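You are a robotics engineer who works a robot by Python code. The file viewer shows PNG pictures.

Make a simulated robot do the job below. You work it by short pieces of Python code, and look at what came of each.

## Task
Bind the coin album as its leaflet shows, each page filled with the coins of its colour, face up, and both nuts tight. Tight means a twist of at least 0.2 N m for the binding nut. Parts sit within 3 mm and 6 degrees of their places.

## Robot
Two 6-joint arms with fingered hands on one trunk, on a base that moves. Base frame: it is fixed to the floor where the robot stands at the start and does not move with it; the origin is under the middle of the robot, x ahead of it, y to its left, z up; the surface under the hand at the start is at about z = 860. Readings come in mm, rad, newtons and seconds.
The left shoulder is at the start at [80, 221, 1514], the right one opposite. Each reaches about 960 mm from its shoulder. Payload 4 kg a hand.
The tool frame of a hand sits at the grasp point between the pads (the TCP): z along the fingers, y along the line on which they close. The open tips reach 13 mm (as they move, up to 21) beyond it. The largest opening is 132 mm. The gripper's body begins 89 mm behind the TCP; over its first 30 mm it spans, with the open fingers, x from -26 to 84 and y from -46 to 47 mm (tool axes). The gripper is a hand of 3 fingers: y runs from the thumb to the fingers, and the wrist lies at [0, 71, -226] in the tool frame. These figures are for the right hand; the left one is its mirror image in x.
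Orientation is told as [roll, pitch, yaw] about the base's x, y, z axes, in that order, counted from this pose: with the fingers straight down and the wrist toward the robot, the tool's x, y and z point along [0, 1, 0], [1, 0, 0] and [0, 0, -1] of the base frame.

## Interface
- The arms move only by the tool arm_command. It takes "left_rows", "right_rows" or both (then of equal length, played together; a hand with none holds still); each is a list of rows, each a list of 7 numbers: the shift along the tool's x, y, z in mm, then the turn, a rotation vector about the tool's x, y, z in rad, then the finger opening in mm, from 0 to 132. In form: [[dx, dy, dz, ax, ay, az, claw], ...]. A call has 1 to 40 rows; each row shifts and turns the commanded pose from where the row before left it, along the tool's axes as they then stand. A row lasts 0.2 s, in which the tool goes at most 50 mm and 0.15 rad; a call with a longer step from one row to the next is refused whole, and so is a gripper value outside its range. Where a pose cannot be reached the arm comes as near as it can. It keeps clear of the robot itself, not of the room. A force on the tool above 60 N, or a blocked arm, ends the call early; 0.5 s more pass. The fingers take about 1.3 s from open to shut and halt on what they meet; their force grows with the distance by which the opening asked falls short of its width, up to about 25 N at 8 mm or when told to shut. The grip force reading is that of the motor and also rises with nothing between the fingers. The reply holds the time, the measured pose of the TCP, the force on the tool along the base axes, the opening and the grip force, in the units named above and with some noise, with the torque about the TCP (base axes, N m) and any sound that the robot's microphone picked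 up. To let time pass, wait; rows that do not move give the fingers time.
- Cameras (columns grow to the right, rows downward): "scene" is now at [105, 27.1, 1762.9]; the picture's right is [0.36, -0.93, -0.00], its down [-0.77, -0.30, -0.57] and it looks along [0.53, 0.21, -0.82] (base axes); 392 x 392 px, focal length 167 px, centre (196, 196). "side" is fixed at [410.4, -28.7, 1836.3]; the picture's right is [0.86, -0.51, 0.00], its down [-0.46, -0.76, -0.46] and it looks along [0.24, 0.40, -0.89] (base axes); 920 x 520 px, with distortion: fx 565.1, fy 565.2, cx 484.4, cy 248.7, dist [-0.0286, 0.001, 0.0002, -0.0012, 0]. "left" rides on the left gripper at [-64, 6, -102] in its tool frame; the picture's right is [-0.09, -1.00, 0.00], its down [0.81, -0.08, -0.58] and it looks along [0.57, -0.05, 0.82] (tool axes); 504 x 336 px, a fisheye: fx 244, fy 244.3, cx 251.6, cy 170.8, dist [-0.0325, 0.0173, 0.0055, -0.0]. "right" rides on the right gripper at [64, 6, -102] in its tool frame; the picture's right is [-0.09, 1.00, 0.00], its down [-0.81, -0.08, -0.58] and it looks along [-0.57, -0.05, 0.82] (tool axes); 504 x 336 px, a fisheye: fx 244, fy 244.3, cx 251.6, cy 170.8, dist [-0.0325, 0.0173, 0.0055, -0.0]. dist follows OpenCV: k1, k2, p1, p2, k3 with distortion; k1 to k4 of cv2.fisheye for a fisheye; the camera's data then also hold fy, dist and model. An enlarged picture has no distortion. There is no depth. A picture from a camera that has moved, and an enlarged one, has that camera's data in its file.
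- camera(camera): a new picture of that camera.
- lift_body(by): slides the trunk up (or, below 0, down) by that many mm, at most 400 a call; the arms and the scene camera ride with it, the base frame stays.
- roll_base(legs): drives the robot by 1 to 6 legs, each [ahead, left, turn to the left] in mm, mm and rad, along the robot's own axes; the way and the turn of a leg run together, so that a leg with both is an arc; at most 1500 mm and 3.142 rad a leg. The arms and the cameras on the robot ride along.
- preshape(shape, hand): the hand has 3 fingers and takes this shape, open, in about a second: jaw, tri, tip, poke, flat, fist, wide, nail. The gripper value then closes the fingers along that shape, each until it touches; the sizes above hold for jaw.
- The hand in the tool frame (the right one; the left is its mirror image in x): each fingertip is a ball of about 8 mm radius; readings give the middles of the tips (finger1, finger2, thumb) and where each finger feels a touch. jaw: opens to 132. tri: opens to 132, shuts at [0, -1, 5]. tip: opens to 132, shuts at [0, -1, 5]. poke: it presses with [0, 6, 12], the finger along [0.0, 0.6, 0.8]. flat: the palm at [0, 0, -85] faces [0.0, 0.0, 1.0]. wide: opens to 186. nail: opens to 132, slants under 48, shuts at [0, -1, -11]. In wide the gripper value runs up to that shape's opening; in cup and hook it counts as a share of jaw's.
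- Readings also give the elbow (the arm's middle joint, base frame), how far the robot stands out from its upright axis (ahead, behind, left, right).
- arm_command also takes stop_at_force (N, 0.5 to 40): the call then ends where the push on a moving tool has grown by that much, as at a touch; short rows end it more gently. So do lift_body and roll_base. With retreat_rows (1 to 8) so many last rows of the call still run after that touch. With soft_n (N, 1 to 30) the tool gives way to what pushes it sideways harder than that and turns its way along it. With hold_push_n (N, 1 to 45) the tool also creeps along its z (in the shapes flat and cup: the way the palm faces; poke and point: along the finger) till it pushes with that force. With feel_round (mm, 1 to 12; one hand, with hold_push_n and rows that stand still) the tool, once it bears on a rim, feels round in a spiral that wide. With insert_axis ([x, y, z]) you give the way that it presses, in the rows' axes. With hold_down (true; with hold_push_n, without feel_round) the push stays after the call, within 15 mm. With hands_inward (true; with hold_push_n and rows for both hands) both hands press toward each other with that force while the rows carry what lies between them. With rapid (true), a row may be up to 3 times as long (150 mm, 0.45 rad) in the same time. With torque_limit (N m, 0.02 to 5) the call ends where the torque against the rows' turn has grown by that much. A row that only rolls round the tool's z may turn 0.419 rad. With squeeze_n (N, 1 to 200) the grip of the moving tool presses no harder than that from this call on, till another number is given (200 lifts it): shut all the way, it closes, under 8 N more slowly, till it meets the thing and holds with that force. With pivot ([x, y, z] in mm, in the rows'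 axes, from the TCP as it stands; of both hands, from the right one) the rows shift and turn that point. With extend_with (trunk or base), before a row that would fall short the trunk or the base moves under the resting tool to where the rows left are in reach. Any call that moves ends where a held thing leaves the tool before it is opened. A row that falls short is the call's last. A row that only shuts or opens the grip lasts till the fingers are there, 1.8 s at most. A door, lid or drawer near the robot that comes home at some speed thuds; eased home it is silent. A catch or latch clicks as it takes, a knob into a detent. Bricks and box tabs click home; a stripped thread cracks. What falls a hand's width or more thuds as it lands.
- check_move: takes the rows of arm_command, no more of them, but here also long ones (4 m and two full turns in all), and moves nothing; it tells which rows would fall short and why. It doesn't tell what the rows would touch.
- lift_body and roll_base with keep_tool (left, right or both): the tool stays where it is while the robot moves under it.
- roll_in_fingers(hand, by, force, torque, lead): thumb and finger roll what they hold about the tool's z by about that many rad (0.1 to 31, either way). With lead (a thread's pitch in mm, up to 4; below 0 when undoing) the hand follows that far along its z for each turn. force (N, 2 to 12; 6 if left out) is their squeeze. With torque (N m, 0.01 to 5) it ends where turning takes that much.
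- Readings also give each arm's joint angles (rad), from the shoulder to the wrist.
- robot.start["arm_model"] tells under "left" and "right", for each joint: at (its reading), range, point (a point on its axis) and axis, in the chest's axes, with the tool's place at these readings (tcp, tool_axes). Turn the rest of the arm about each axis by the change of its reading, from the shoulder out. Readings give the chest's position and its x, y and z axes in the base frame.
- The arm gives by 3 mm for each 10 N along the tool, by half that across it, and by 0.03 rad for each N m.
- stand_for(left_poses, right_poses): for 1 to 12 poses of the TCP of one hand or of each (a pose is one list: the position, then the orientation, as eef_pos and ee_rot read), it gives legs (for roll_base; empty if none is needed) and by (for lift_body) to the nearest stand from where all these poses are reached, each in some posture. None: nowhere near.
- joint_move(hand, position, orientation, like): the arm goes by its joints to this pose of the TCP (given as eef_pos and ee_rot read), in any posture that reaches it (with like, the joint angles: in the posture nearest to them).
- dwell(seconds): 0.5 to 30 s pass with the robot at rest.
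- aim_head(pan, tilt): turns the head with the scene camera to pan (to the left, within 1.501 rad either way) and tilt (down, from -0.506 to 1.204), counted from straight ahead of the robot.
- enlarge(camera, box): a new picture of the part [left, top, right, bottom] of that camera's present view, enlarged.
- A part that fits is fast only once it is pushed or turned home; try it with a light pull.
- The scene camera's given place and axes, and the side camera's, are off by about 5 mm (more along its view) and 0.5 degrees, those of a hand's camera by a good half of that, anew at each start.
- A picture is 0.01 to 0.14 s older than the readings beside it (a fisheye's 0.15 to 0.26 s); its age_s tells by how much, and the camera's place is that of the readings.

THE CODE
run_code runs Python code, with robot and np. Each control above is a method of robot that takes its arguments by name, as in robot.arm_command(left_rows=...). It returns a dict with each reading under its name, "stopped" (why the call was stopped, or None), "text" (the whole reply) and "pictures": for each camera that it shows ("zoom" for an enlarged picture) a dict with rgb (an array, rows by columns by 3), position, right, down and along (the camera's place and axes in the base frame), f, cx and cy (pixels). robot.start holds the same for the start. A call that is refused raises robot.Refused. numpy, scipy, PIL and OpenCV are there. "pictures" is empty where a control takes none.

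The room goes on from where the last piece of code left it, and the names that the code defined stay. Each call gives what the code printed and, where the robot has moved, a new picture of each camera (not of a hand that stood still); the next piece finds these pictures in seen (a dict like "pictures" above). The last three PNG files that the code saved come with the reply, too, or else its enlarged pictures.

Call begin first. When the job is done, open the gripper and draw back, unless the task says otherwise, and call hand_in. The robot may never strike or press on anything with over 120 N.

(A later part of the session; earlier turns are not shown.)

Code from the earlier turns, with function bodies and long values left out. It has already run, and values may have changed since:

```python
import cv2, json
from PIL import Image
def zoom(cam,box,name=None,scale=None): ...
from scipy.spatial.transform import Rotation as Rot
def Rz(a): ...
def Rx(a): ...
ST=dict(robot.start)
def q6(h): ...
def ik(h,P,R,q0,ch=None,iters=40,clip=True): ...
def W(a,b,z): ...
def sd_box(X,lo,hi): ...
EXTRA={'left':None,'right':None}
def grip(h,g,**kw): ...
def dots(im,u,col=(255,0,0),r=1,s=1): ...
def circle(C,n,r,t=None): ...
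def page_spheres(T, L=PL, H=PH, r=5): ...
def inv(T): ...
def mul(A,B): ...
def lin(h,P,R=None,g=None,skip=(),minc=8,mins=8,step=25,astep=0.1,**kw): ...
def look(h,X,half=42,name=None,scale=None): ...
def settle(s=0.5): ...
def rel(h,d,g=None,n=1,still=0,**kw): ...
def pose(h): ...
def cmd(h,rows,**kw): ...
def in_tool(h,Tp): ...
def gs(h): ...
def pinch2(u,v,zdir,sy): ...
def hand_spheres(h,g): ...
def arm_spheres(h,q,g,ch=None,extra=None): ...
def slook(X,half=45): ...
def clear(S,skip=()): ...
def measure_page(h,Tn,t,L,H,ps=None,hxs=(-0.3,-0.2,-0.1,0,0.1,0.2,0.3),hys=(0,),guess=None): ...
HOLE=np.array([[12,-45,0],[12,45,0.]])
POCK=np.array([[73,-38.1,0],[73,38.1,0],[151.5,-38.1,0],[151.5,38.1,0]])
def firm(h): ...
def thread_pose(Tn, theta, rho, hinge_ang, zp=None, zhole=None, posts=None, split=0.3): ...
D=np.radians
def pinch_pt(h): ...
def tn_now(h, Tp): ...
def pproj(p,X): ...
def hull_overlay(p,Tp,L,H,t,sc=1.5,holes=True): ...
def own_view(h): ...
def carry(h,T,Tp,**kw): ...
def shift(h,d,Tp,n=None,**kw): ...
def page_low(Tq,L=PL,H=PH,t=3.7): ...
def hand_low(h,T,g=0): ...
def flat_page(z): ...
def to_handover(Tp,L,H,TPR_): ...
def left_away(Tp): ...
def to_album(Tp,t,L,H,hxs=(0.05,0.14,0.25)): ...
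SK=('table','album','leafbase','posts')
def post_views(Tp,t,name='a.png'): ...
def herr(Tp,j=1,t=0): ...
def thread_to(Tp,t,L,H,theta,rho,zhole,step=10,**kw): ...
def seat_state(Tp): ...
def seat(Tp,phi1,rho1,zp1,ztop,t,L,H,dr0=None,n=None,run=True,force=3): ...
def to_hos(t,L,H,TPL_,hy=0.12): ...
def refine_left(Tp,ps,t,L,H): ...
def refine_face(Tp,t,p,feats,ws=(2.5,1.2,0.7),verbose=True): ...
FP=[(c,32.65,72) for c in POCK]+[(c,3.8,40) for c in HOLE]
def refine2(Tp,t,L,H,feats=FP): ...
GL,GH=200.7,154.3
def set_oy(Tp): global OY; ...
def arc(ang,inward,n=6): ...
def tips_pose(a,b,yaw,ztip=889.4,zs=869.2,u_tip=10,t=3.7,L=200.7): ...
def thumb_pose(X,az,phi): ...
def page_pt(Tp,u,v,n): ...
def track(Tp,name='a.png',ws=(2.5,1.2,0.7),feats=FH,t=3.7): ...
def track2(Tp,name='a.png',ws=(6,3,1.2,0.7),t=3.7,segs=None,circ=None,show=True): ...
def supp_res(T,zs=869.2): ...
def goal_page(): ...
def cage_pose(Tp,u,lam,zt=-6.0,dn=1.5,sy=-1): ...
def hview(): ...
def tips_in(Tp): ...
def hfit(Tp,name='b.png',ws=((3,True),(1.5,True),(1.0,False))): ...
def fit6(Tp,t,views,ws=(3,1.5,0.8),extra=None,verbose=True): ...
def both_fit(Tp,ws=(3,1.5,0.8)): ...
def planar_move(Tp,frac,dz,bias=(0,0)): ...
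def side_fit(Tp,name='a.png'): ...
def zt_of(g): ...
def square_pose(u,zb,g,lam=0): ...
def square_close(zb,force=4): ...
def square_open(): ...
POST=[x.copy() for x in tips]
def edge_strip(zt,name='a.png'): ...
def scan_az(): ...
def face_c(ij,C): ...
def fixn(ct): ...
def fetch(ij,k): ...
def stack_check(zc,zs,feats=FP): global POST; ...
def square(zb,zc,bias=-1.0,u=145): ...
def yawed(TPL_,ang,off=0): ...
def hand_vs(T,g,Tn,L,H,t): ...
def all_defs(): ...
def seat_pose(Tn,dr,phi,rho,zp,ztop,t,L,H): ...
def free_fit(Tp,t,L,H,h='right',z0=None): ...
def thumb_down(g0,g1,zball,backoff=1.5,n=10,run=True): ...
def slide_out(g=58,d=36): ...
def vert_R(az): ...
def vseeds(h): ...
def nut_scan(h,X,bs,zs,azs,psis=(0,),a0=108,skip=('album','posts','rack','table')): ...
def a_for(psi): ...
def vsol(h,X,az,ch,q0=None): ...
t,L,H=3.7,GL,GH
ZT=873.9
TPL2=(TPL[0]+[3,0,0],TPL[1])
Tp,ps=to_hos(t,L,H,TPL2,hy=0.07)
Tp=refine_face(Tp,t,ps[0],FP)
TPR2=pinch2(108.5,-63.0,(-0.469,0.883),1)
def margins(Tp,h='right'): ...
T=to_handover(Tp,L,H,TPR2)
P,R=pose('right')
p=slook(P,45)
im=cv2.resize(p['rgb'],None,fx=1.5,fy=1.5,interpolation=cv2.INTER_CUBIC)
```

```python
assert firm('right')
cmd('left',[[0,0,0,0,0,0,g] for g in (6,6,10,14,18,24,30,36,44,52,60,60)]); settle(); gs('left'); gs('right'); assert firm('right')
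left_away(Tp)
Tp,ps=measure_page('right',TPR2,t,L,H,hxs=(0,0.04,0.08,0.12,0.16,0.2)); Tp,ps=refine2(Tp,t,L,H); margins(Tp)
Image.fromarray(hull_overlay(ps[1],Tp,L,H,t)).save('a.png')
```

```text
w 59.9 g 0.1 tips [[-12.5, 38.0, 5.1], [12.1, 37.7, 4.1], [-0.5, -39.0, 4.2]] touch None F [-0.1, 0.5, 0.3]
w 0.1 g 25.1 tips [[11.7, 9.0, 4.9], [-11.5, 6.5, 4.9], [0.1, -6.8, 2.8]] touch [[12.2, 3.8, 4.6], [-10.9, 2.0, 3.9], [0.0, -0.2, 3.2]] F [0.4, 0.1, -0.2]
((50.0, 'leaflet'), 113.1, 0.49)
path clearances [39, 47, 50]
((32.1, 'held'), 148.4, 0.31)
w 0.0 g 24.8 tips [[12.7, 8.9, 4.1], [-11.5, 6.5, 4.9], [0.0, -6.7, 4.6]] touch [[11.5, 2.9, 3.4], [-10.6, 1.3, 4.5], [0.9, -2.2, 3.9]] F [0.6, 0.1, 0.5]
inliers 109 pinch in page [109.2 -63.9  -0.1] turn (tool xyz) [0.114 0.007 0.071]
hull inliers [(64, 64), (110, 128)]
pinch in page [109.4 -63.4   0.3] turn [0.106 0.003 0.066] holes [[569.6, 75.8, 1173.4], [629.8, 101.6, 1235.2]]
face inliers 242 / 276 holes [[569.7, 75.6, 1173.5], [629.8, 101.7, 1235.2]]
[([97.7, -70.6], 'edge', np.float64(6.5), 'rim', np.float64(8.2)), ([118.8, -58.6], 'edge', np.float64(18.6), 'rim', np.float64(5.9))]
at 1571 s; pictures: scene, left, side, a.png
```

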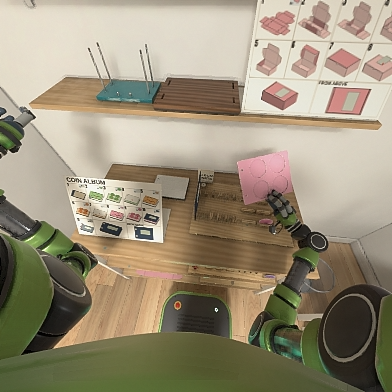

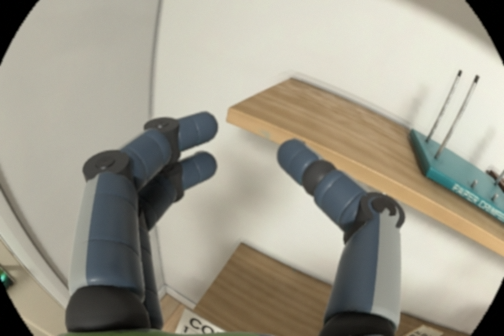

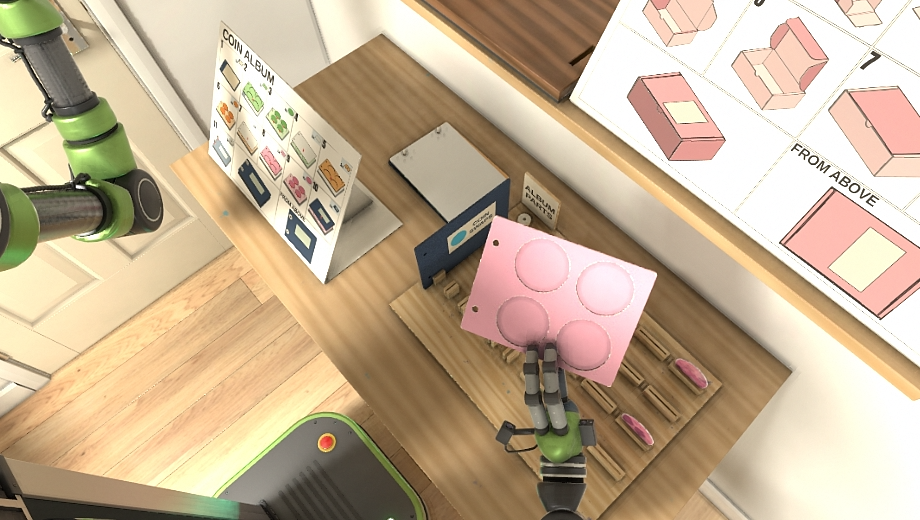

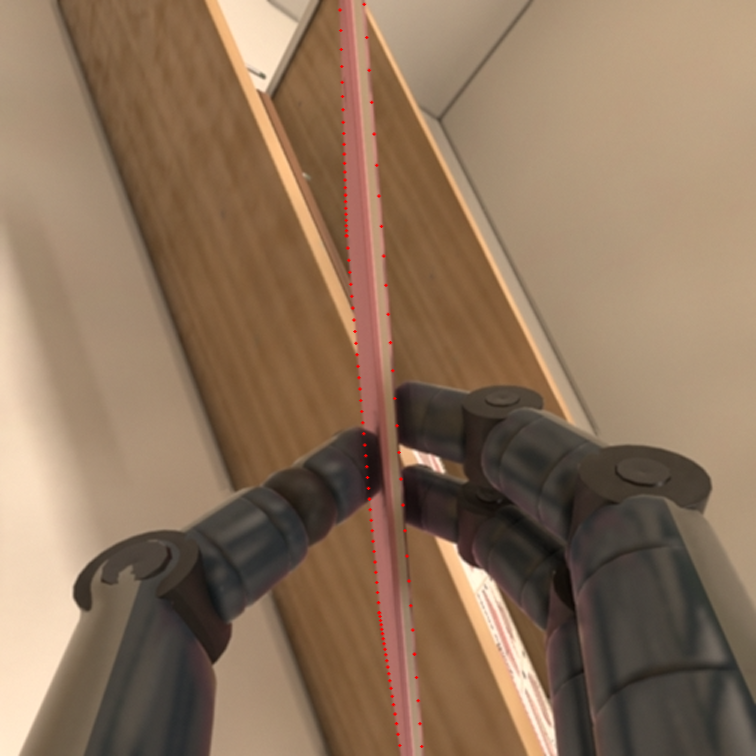

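```python
Tp=to_album(Tp,t,L,H); Tp=refine_face(Tp,t,slook(Tp[0]+Tp[1]@[L/2,0,0],52),FP); margins(Tp)
```

```text
path clearances [57, 48, 48, 46, 40]
((37.5, 'leaflet'), 342.8, 0.67)
((30.1, 'leaflet'), 298.2, 0.79)
((33.8, 'leaflet'), 272.8, 0.94)
((31.3, 'leaflet'), 260.4, 1.02)
w 0.2 g 25.5 tips [[11.8, 7.9, 4.3], [-12.2, 4.9, 2.5], [-0.4, -8.7, 5.1]] touch [[12.0, 2.2, 3.0], [-10.8, 0.4, 3.2], [-0.7, -3.6, 4.9]] F [0.2, 0.5, 0.0]
inliers 58 pinch in page [105.8 -61.1  -0. ] turn (tool xyz) [ 0.068 -0.02   0.056]
hull inliers [(133, 140), (120, 121)]
pinch in page [107.9 -62.8   0.3] turn [0.054 0.003 0.111] holes [[764.4, 508.8, 999.2], [854.1, 512.3, 993.5]]
face inliers 287 / 361 holes [[764.3, 508.3, 999.2], [854.0, 511.8, 993.5]]
[([96.2, -68.5], 'edge', np.float64(8.7), 'rim', np.float64(5.6)), ([118.6, -59.1], 'edge', np.float64(18.1), 'rim', np.float64(6.4))]
at 1579 s; pictures: scene, right, side, a.png, b.png
```

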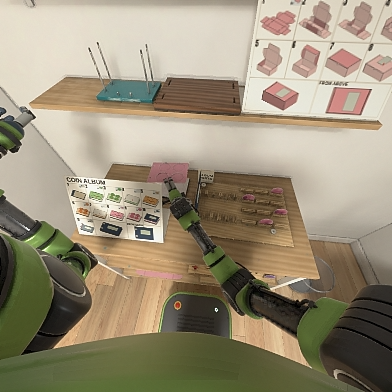

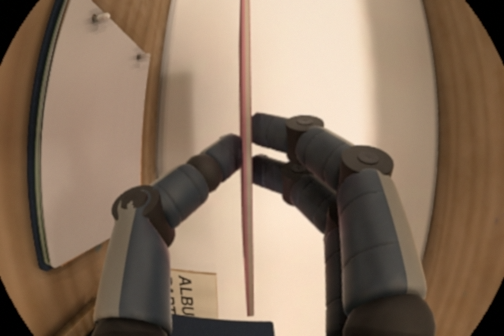

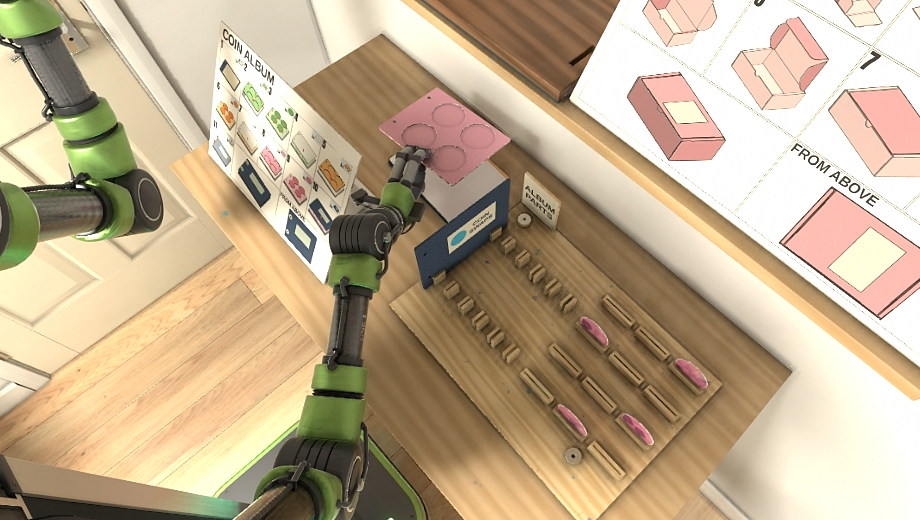

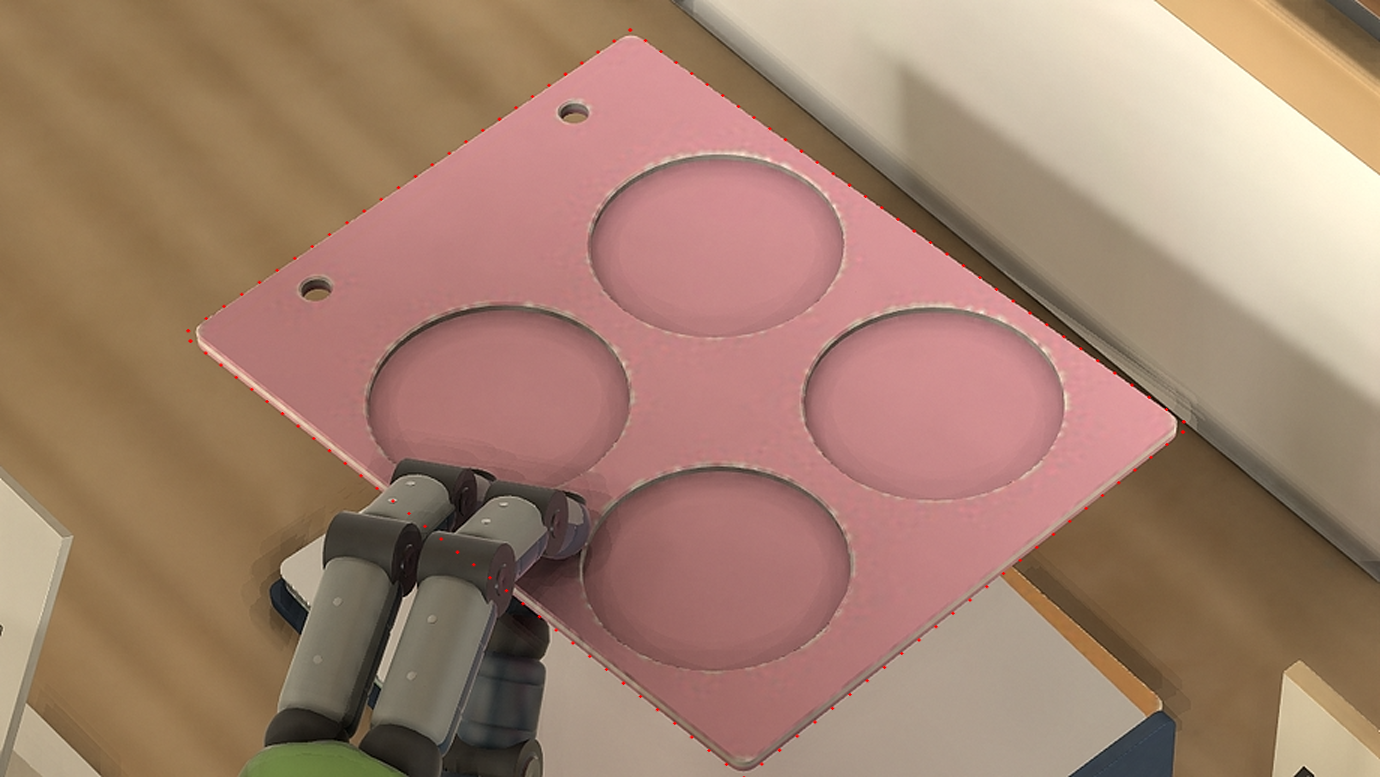

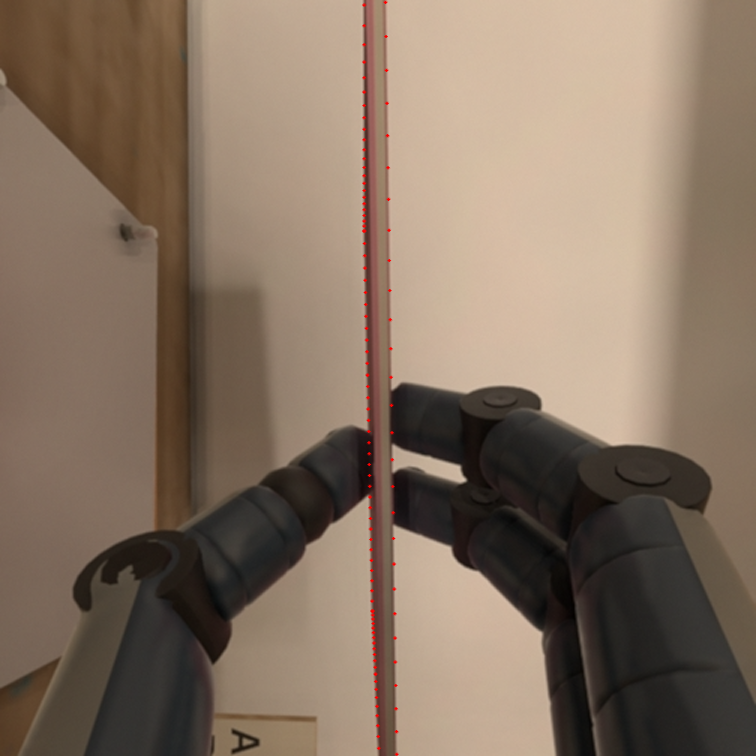

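```python
def aim(Tp,theta,rho,zhole=None,zp=None,split=0.0):
    Tn,dr=tn_now('right',Tp); _,Tq=thread_pose(Tn,D(theta),D(rho),0,zp=zp,zhole=zhole,split=split)
    return mul(Tq,inv(in_tool('right',Tp))),Tq
for zh_ in(899,884):
    T,Tq=aim(Tp,12,-5.5,zhole=zh_); q=ik('right',*T,q6('right'))[0]; print(hand_low('right',T),page_low(Tq,L,H,t),clear(arm_spheres('right',q,0),skip=SK))
Tp=thread_to(Tp,t,L,H,12,-5.5,899); Tp,ps=refine2(Tp,t,L,H); print(herr(Tp,1,t),herr(Tp,0,t)); post_views(Tp,t); gs('right'); margins(Tp)
```

```text
(np.float64(878.2), array([713., 404., 889.])) [924.8 889.8 891.9 926.9] (5.1, 'leaflet')
(np.float64(863.2), array([713., 404., 874.])) [909.8 874.8 876.9 911.9] (4.2, 'leaflet')
hand low (np.float64(878.2), array([713., 404., 889.])) corners [924.8 889.8 891.9 926.9]
((5.1, 'leaflet'), 253.8, 1.05)
hull inliers [(103, 127), (120, 123)]
pinch in page [109.4 -63.9   0.4] turn [0.059 0.003 0.115] holes [[783.8, 521.8, 918.6], [871.1, 516.4, 897.3]]
face inliers 313 / 359 holes [[783.7, 521.6, 918.7], [870.9, 516.2, 897.4]]
[-0.601 -0.456 -6.18 ] [ -3.628  -1.236 -27.474]
w 0.2 g 25.1 tips [[11.8, 7.9, 4.3], [-11.8, 4.2, 4.2], [-0.1, -7.9, 5.0]] touch [[12.0, 3.2, 3.8], [-11.3, -0.1, 2.2], [-1.2, -2.9, 5.1]] F [-0.6, -0.4, -0.5]
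[([98.1, -69.7], 'edge', np.float64(7.5), 'rim', np.float64(7.7)), ([119.3, -58.7], 'edge', np.float64(18.5), 'rim', np.float64(5.6))]
at 1582 s; pictures: scene, right, side, a.png
```

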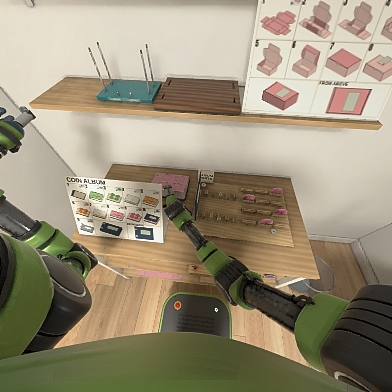

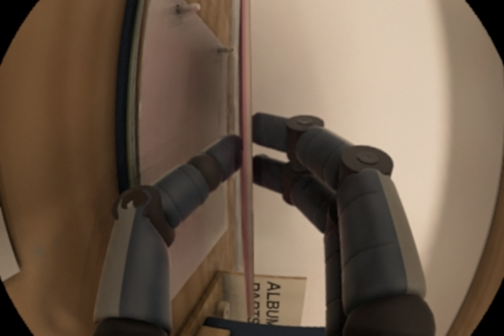

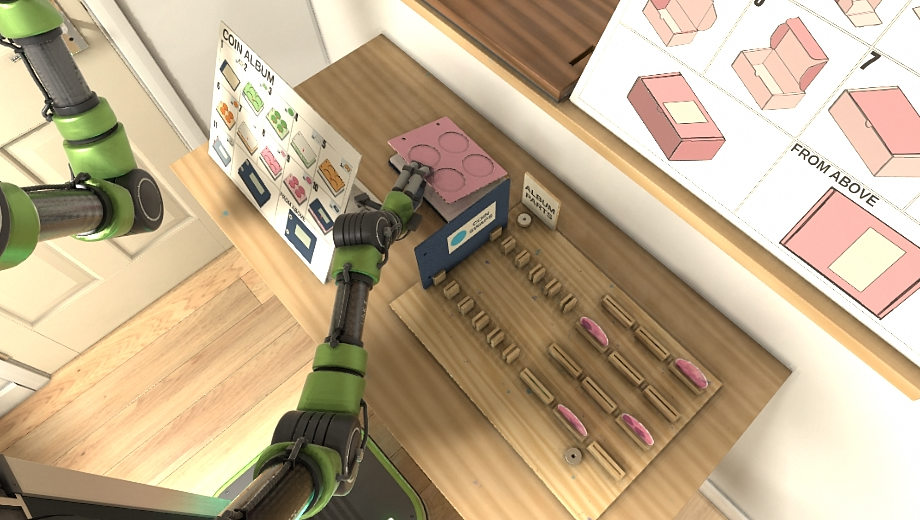

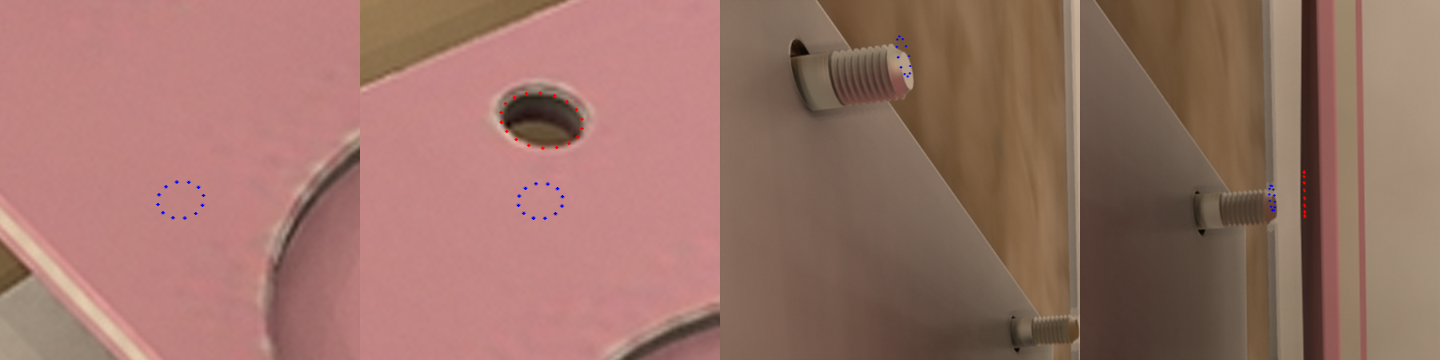

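```python
def thread_to(Tp,t,L,H,theta,rho,zhole,step=10,minc=2,**kw):
    T,Tq=aim(Tp,theta,rho,zhole=zhole); EXTRA['right']=page_spheres(in_tool('right',Tp),L,H,3); print('hand low',hand_low('right',T),'corners',page_low(Tq,L,H,t))
    Tp,c=carry('right',T,Tp,skip=SK,minc=minc,step=step,astep=0.03,**kw); print(c); settle(); return Tp
Tp=thread_to(Tp,t,L,H,12,-5.8,893.8,step=1.5,stop_at_force=2); Tp,ps=refine2(Tp,t,L,H); print(herr(Tp,1,0),herr(Tp,0,0)); post_views(Tp,t); gs('right'); margins(Tp)
p=zoom('scene',[150,200,186,236]); Image.fromarray(p['rgb']).save('b.png')
```

```text
hand low (np.float64(872.7), array([713., 402., 884.])) corners [919.9 884.5 886.2 921.5]
((6.7, 'leaflet'), 255.0, 1.1)
hull inliers [(80, 123), (119, 122)]
pinch in page [108.5 -63.5   0.3] turn [0.06  0.003 0.114] holes [[782.0, 519.9, 914.7], [869.4, 516.1, 893.7]]
face inliers 223 / 359 holes [[782.0, 519.5, 914.7], [869.5, 515.5, 893.7]]
[ 0.424  0.195 -4.323] [ -2.433   0.943 -25.253]
w 0.2 g 24.8 tips [[11.8, 7.9, 4.3], [-11.8, 4.2, 4.2], [-0.1, -7.9, 5.0]] touch [[12.1, 3.0, 3.6], [-11.0, -0.8, 3.1], [-0.6, -2.9, 5.7]] F [-0.4, -0.2, -0.8]
[([96.8, -69.3], 'edge', np.float64(7.8), 'rim', np.float64(6.6)), ([118.1, -58.5], 'edge', np.float64(18.7), 'rim', np.float64(6.5))]
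at 1584 s; pictures: scene, right, side, a.png, b.png
```

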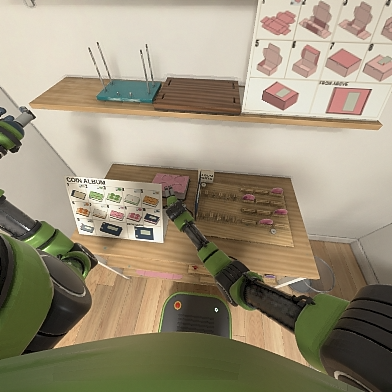

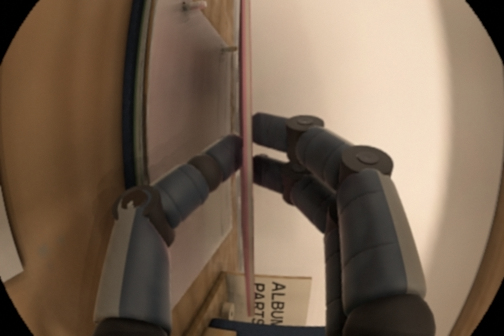

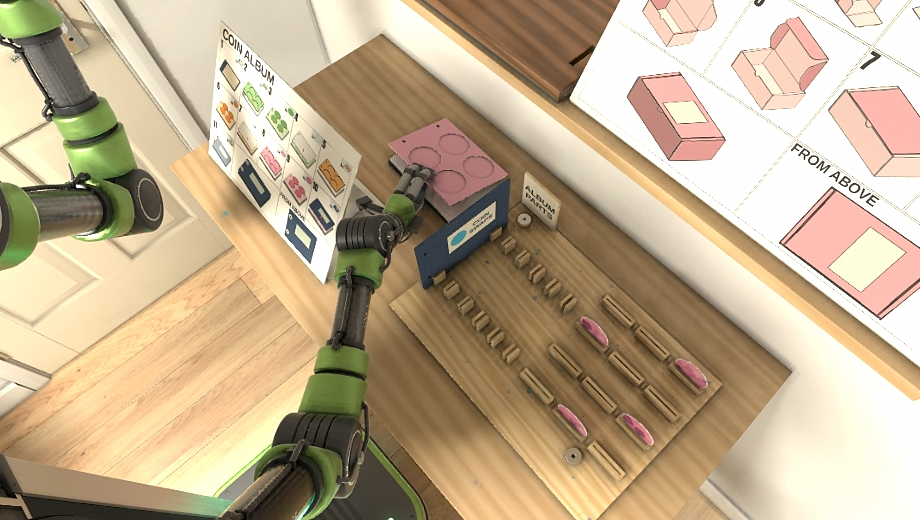

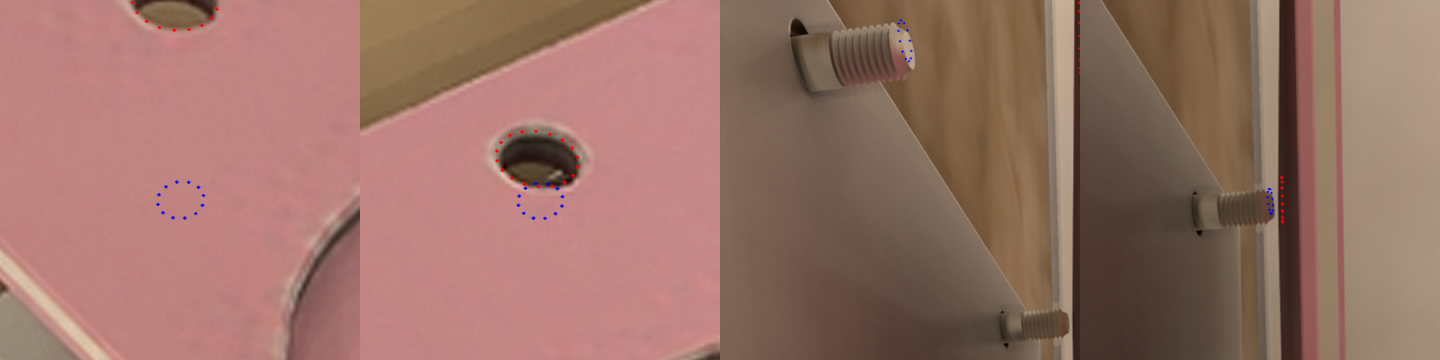

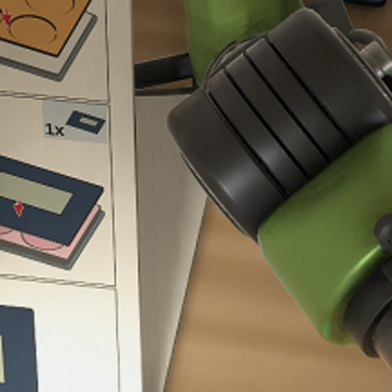

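```python
Tp=shift('right',[0.25,0.15,-1],Tp,stop_at_force=2); Tp=shift('right',[0,0,-5.5],Tp,n=8,stop_at_force=2); Tp,ps=refine2(Tp,t,L,H); print(herr(Tp,1,0),herr(Tp,0,0),page_low(Tp,L,H,t)); post_views(Tp,t); gs('right'); margins(Tp); print(hand_low('right',pose('right')))
```

```text
hull inliers [(122, 139), (113, 123)]
pinch in page [109.1 -64.4  -0.2] turn [0.075 0.004 0.111] holes [[782.7, 519.9, 906.6], [869.9, 515.9, 884.7]]
face inliers 291 / 356 holes [[782.5, 519.7, 906.7], [869.7, 515.6, 884.7]]
[0.203 0.069 4.675] [ -2.918   0.654 -17.298] [912.5 874.9 878.3 916. ]
w 0.2 g 25.4 tips [[11.8, 7.9, 4.3], [-11.8, 4.2, 4.2], [0.3, -7.9, 3.7]] touch [[12.4, 2.8, 4.4], [-11.1, 0.2, 3.1], [-1.2, -3.8, 5.3]] F [0.8, -0.5, -0.1]
[([97.8, -70.2], 'edge', np.float64(7.0), 'rim', np.float64(7.9)), ([119.0, -59.3], 'edge', np.float64(17.9), 'rim', np.float64(6.1))]
(np.float64(866.0), array([713., 401., 877.]))
at 1587 s; pictures: scene, right, side, a.png
```

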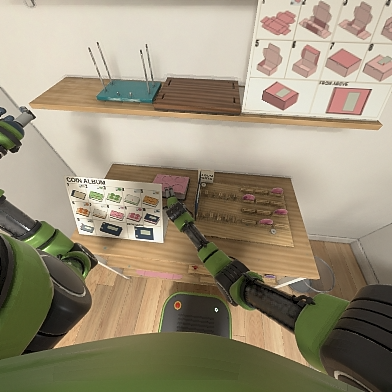

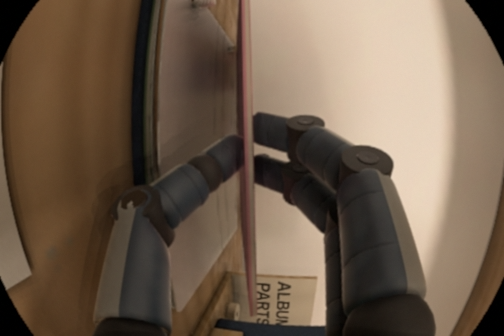

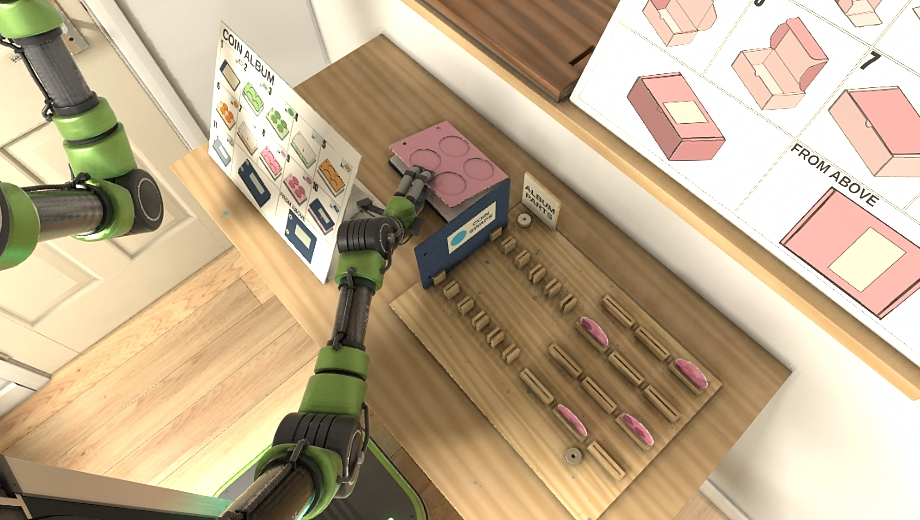

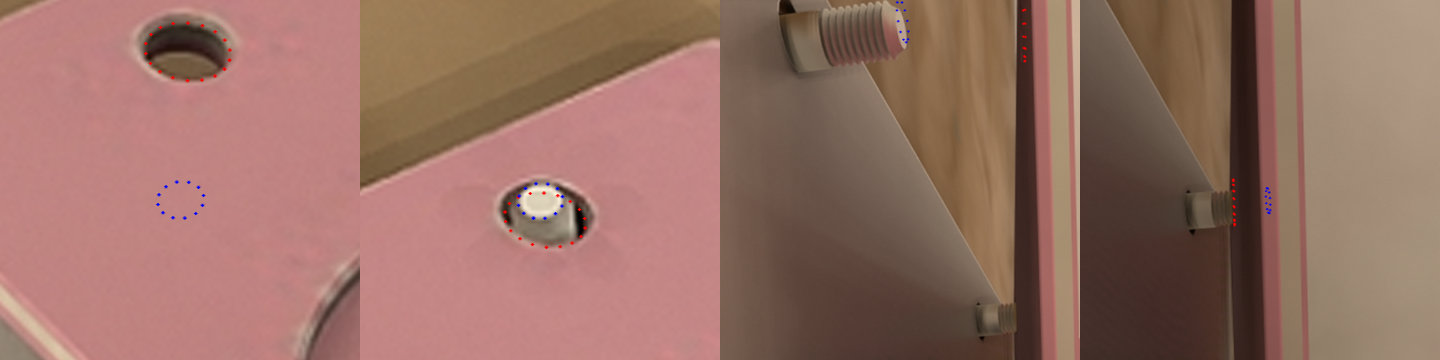

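```python
RZ=0.111; set_oy(Tp); print(seat_state(Tp)[1:])
for args in((8.5,-6.2,908.5),(10,-6,906.5),(12,-5.6,904.5)): seat(Tp,*args,ZT,t,L,H,run=False)
```

```text
OY -0.6094060301459783
(0.07499413164091977, np.float64(8.701179344277165), np.float64(-5.536860078423054), np.float64(913.0764675201517))
from phi 8.7 rho -5.5 zp 913.1 | theta 12.0 holes [904.  883.1] corners [909.6 873.9 874.  909.7] hand 861.3 ((7.9, 'leaflet'), 258.8, 1.13)
from phi 8.7 rho -5.5 zp 913.1 | theta 10.9 holes [902.9 883.6] corners [908.  874.9 873.9 907. ] hand 860.7 ((6.5, 'leaflet'), 258.2, 1.12)
from phi 8.7 rho -5.5 zp 913.1 | theta 10.2 holes [901.1 883.1] corners [905.8 874.9 873.9 904.8] hand 860.5 ((4.5, 'leaflet'), 257.6, 1.08)
at 1587 s; pictures: none, as the robot has not moved
```

```python
Tp=seat(Tp,9,-6.0,908,ZT,t,L,H,n=7); Tp,ps=refine2(Tp,t,L,H); print(herr(Tp,1,0),herr(Tp,0,0),page_low(Tp,L,H,t)); margins(Tp); post_views(Tp,t,'c.png')
EXTRA['right']=None
rel('right',[0,0,1.2],g=6); cmd('right',[[0,0,0,0,0,0,g] for g in (9,12,12)]); settle(); gs('right'); print(hand_low('right',pose('right'),12))
def prop_guess(Tp,zball,t,H):
    # page with its far edge on the stack and its underside on the thumb ball
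    psi=np.arcsin((zball+8-ZT)/(H/2+63.5)); F_=flat_page(0); yaw=Rot.from_matrix(F_[1].T@Tp[1]).as_euler('ZXY')[0]
    R_=F_[1]@Rz(yaw)@Rx(-psi); o_=POST[1]-R_@HOLE[1]; o_[2]=ZT-(R_@[0,H/2,-t/2])[2]; return (o_,R_)
def ball_now():
    P,R=pose('right'); return P+R@np.array(ST['right_fingertips'][2])
def prop_fit(Tp,t,L,H,feats=FP):
    Tg=prop_guess(Tp,ball_now()[2],t,H); p=slook(Tg[0]+Tg[1]@[L/2,0,0],52)
    T=refine_face(Tg,t,p,feats); print('far',herr(T,1,0).round(1),'near',herr(T,0,t).round(1),'ball in page',((ball_now()-T[0])@T[1]).round(1)); post_views(T,t); return T
Tp=prop_fit(Tp,t,L,H)
```

```text
from phi 8.7 rho -5.5 zp 913.1 | theta 11.8 holes [903.4 883. ] corners [908.9 873.9 874.2 909.3] hand 861.2 ((7.3, 'leaflet'), 258.5, 1.13)
w 0.2 g 24.9 tips [[11.8, 7.9, 4.3], [-11.0, 5.9, 4.3], [0.3, -7.9, 3.7]] touch [[10.9, 3.0, 4.1], [-10.7, 1.1, 4.4], [-0.8, -2.2, 4.0]] F [0.4, -0.4, -0.8]
hull inliers [(132, 140), (112, 124)]
pinch in page [109.6 -64.    0.3] turn [0.052 0.003 0.108] holes [[781.5, 520.6, 904.1], [869.2, 516.2, 884.0]]
face inliers 283 / 357 holes [[781.4, 520.4, 904.1], [869.0, 516.0, 884.1]]
[ 0.921 -0.273  5.344] [ -1.756   0.004 -14.719] [909.5 875.1 875.1 909.5]
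[([98.2, -69.7], 'edge', np.float64(7.5), 'rim', np.float64(7.8)), ([118.6, -59.2], 'edge', np.float64(18.0), 'rim', np.float64(6.5))]
w 12.2 g 0.1 tips [[12.1, 13.3, 4.8], [-12.6, 14.1, 5.3], [0.1, -15.9, 4.1]] touch [None, None, [-2.1, -36.4, -11.3]] F [-0.4, -0.7, 0.7]
(np.float64(860.7), array([710., 401., 872.]))
face inliers 263 / 353 holes [[781.1, 520.2, 900.3], [869.2, 516.2, 882.3]]
far [ 0.7 -0.5  7.1] near [-1.1  0.2 -9.1] ball in page [110.3 -63.9 -10.2]
at 1592 s; pictures: scene, right, side, c.png, a.png
```

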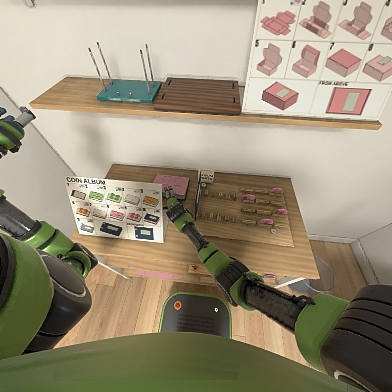

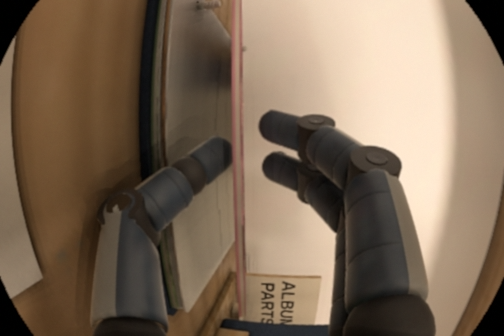

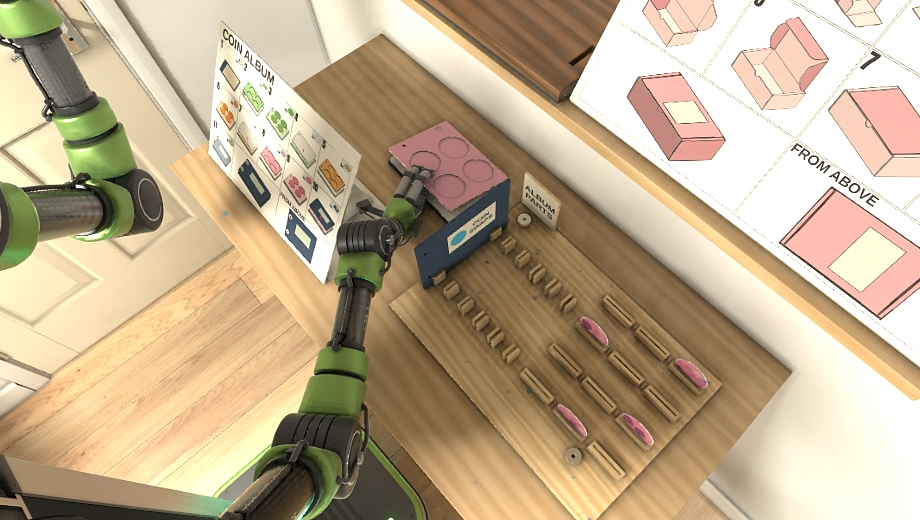

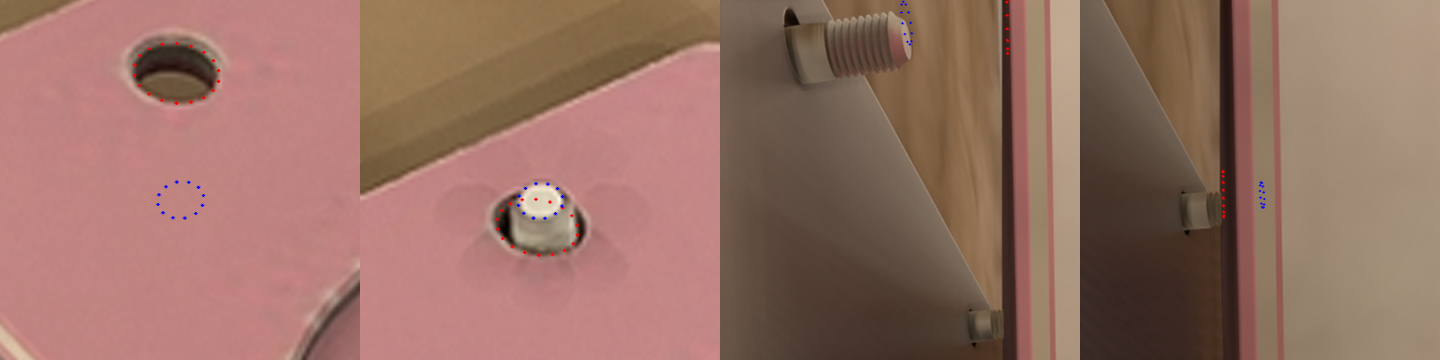

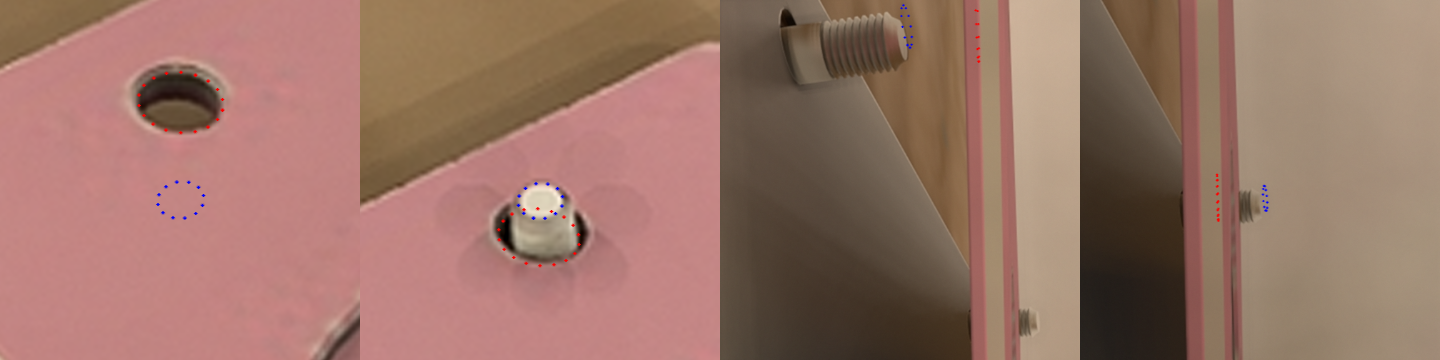

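```python
thumb_down(12,82,ZT+10.8,backoff=3.8,n=20,run=False)
thumb_down(12,82,ZT+10.8,backoff=3.8,n=20); Tp=prop_fit(Tp,t,L,H)
```

```text
ball [756.1 422.9 895.4] [752.7 421.3 884.7] low 861.1 thumb link [[703.1, 871.8], [712.8, 873.2], [722.4, 873.5], [732.1, 873.9], [741.8, 874.2], [751.5, 875.6]] ((9.4, 'leaflet'), 255.4, 1.08)
ball [756.1 422.9 895.4] [752.7 421.3 884.7] low 861.1 thumb link [[703.1, 871.8], [712.8, 873.2], [722.4, 873.5], [732.1, 873.9], [741.8, 874.2], [751.5, 875.6]] ((9.4, 'leaflet'), 255.4, 1.08)
STOPPED stopped in row 5 (right hand): the force on the tool changed by as much as was asked; the commanded pose now lies on the row's line, as far along as the tool got
w 30.2 g 0.1 tips [[11.9, 23.3, 5.8], [-12.0, 22.8, 5.1], [-0.2, -24.3, 4.1]] touch [None, None, [-1.7, -42.7, -10.0]] F [-1.0, 0.1, 4.5]
face inliers 206 / 357 holes [[780.2, 519.8, 898.8], [868.6, 515.8, 882.0]]
far [ 1.3 -0.1  7.4] near [-0.3  0.6 -7.6] ball in page [109.4 -64.6 -10.4]
at 1594 s; pictures: scene, right, side, a.png
```

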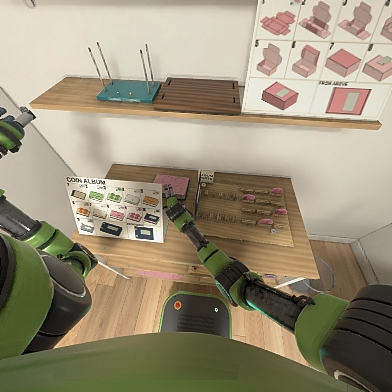

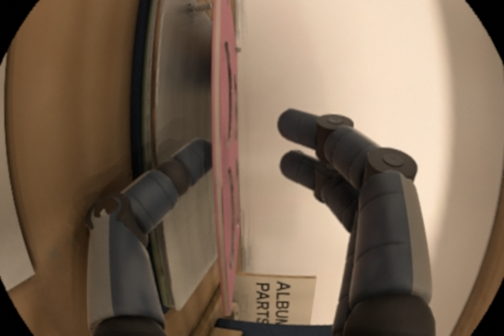

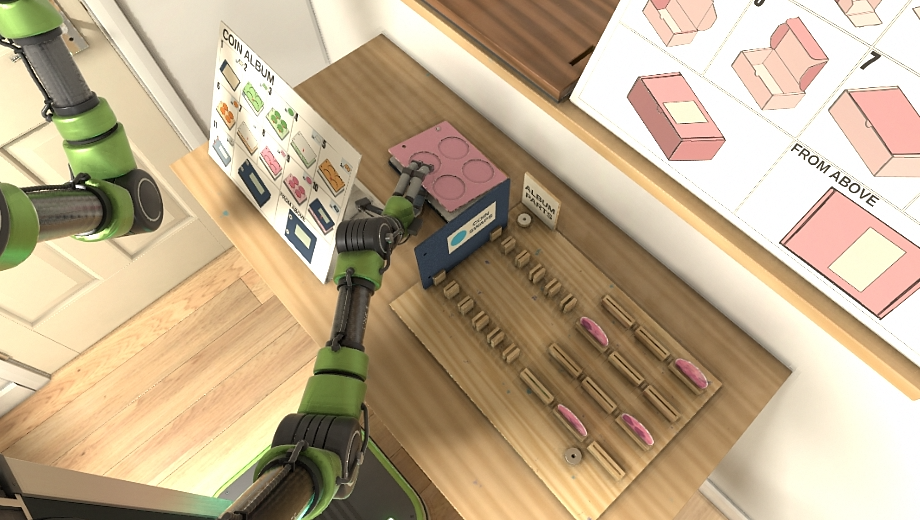

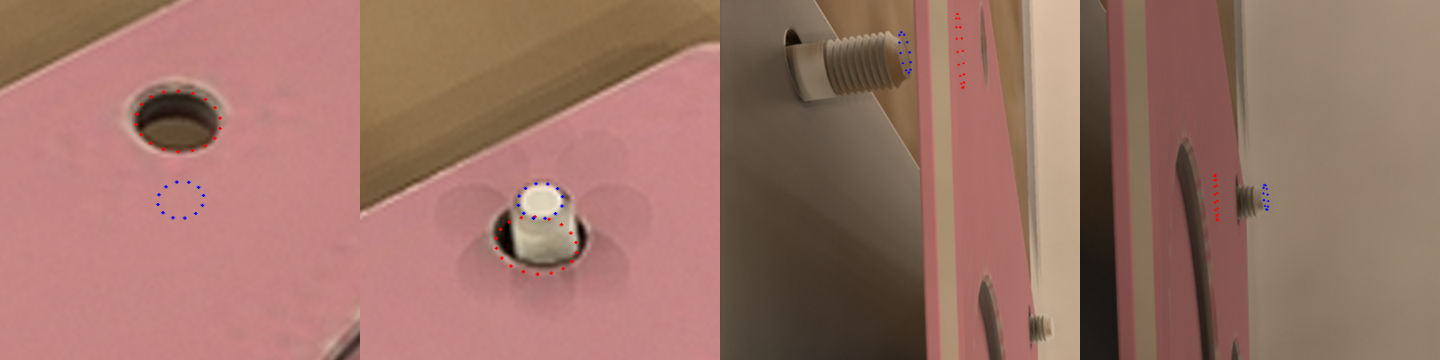

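```python
def link_gap(T,g):
    Hs=hand_spheres('right',g)[26:32]; X=T[0]+Hs[:,:3]@T[1].T; F_=flat_page(ZT); Y=(X-F_[0])@F_[1]
    return (sd_box(Y,[0,-80,-20],[200,80,0])-Hs[:,3]).round(1)
print(link_gap(pose('right'),30))
rel('right',[0,0,2.0],n=3,g=30); settle(); gs('right'); zb_=ball_now()[2]; print(zb_,link_gap(pose('right'),30))
thumb_down(30,84,zb_-1.5,backoff=1.5,n=16); print(link_gap(pose('right'),84)); Tp=prop_fit(Tp,t,L,H)
```

```text
[19.6 11.9  4.7  1.9  5.   9.6]
w 31.0 g 0.0 tips [[11.9, 23.3, 5.8], [-12.0, 22.8, 5.1], [1.1, -25.0, 4.1]] touch [None, None, [-2.4, -43.2, -9.2]] F [-0.3, 0.0, 1.1]
892.5720887977164 [19.6 12.1  5.2  2.9  6.1 10.7]
ball [754.7 423.4 894. ] [753.3 422.8 891.1] low 865.5 thumb link [[703.4, 878.8], [713.1, 880.1], [722.8, 880.3], [732.5, 880.5], [742.2, 880.8], [751.9, 882.0]] ((8.2, 'leaflet'), 252.6, 1.06)
w 85.4 g 0.1 tips [[12.6, 48.7, 6.0], [-12.1, 49.7, 5.5], [-0.3, -51.0, 4.5]] touch [None, None, [-1.4, -41.2, 4.3]] F [0.2, -0.2, -0.5]
[26.2 18.9 11.5  6.5  5.6  6.9]
face inliers 222 / 356 holes [[781.6, 520.0, 896.1], [870.3, 516.3, 881.0]]
far [-0.4 -0.6  8.4] near [-1.7  0.4 -4.9] ball in page [110.8 -66.6 -10.4]
at 1600 s; pictures: scene, right, side, a.png
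```

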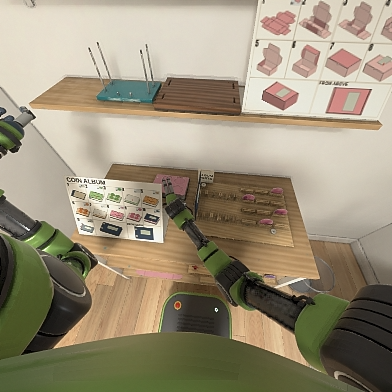

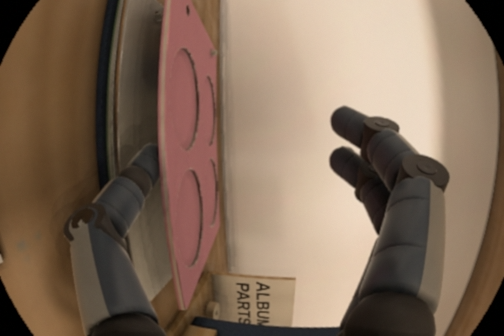

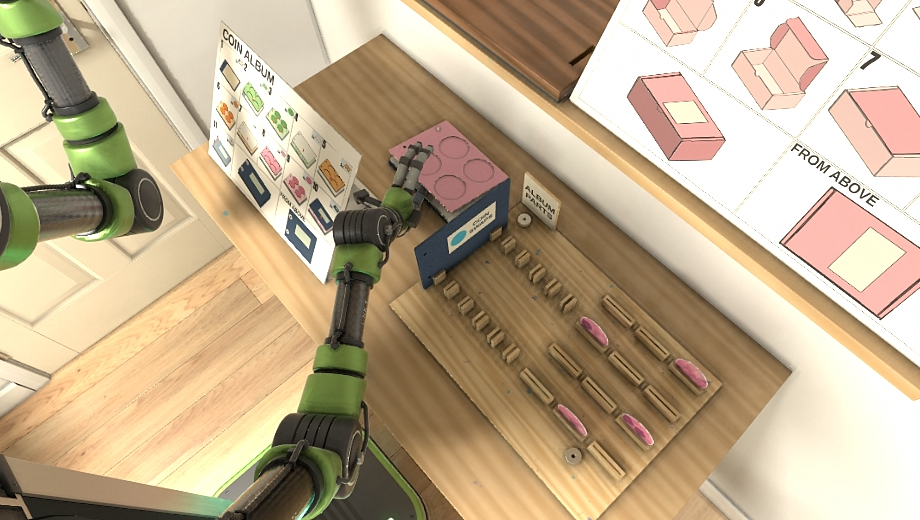

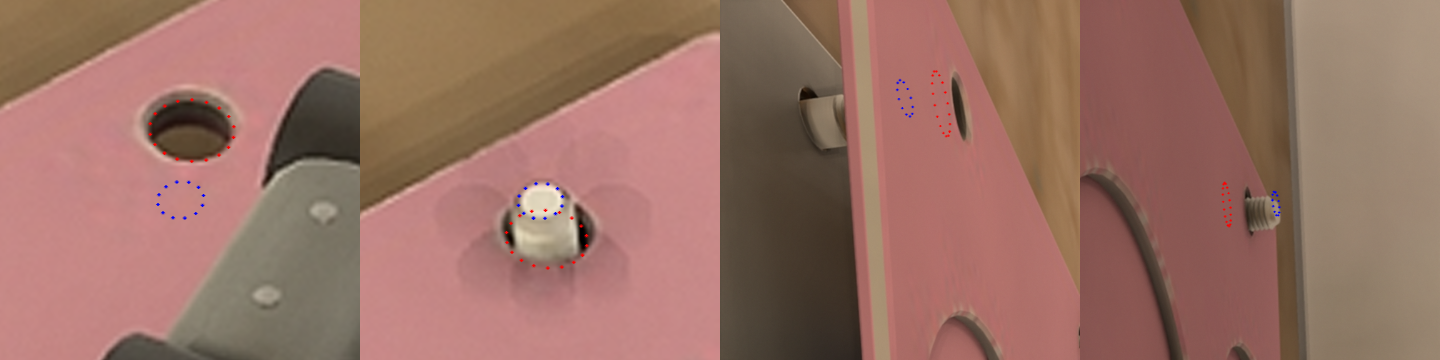

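```python
r=rel('right',W(-1.4,-0.9,-5.0),n=10,g=84,stop_at_force=1.5); settle(); gs('right'); print(link_gap(pose('right'),84),ball_now()[2]); Tp=prop_fit(Tp,t,L,H)
```

```text
w 84.2 g 0.1 tips [[12.6, 48.7, 6.0], [-12.1, 49.7, 5.5], [-0.3, -51.0, 4.5]] touch [None, None, [-0.7, -41.3, 4.0]] F [0.4, -0.7, 0.4]
[26.4 18.5 10.1  3.2  1.   2.2] 884.7533282588398
face inliers 219 / 355 holes [[779.8, 519.5, 892.2], [868.9, 515.9, 880.2]]
far [ 1.  -0.2  9.2] near [ 0.   0.9 -1. ] ball in page [110.9 -67.  -10.5]
at 1603 s; pictures: scene, right, side, a.png
```

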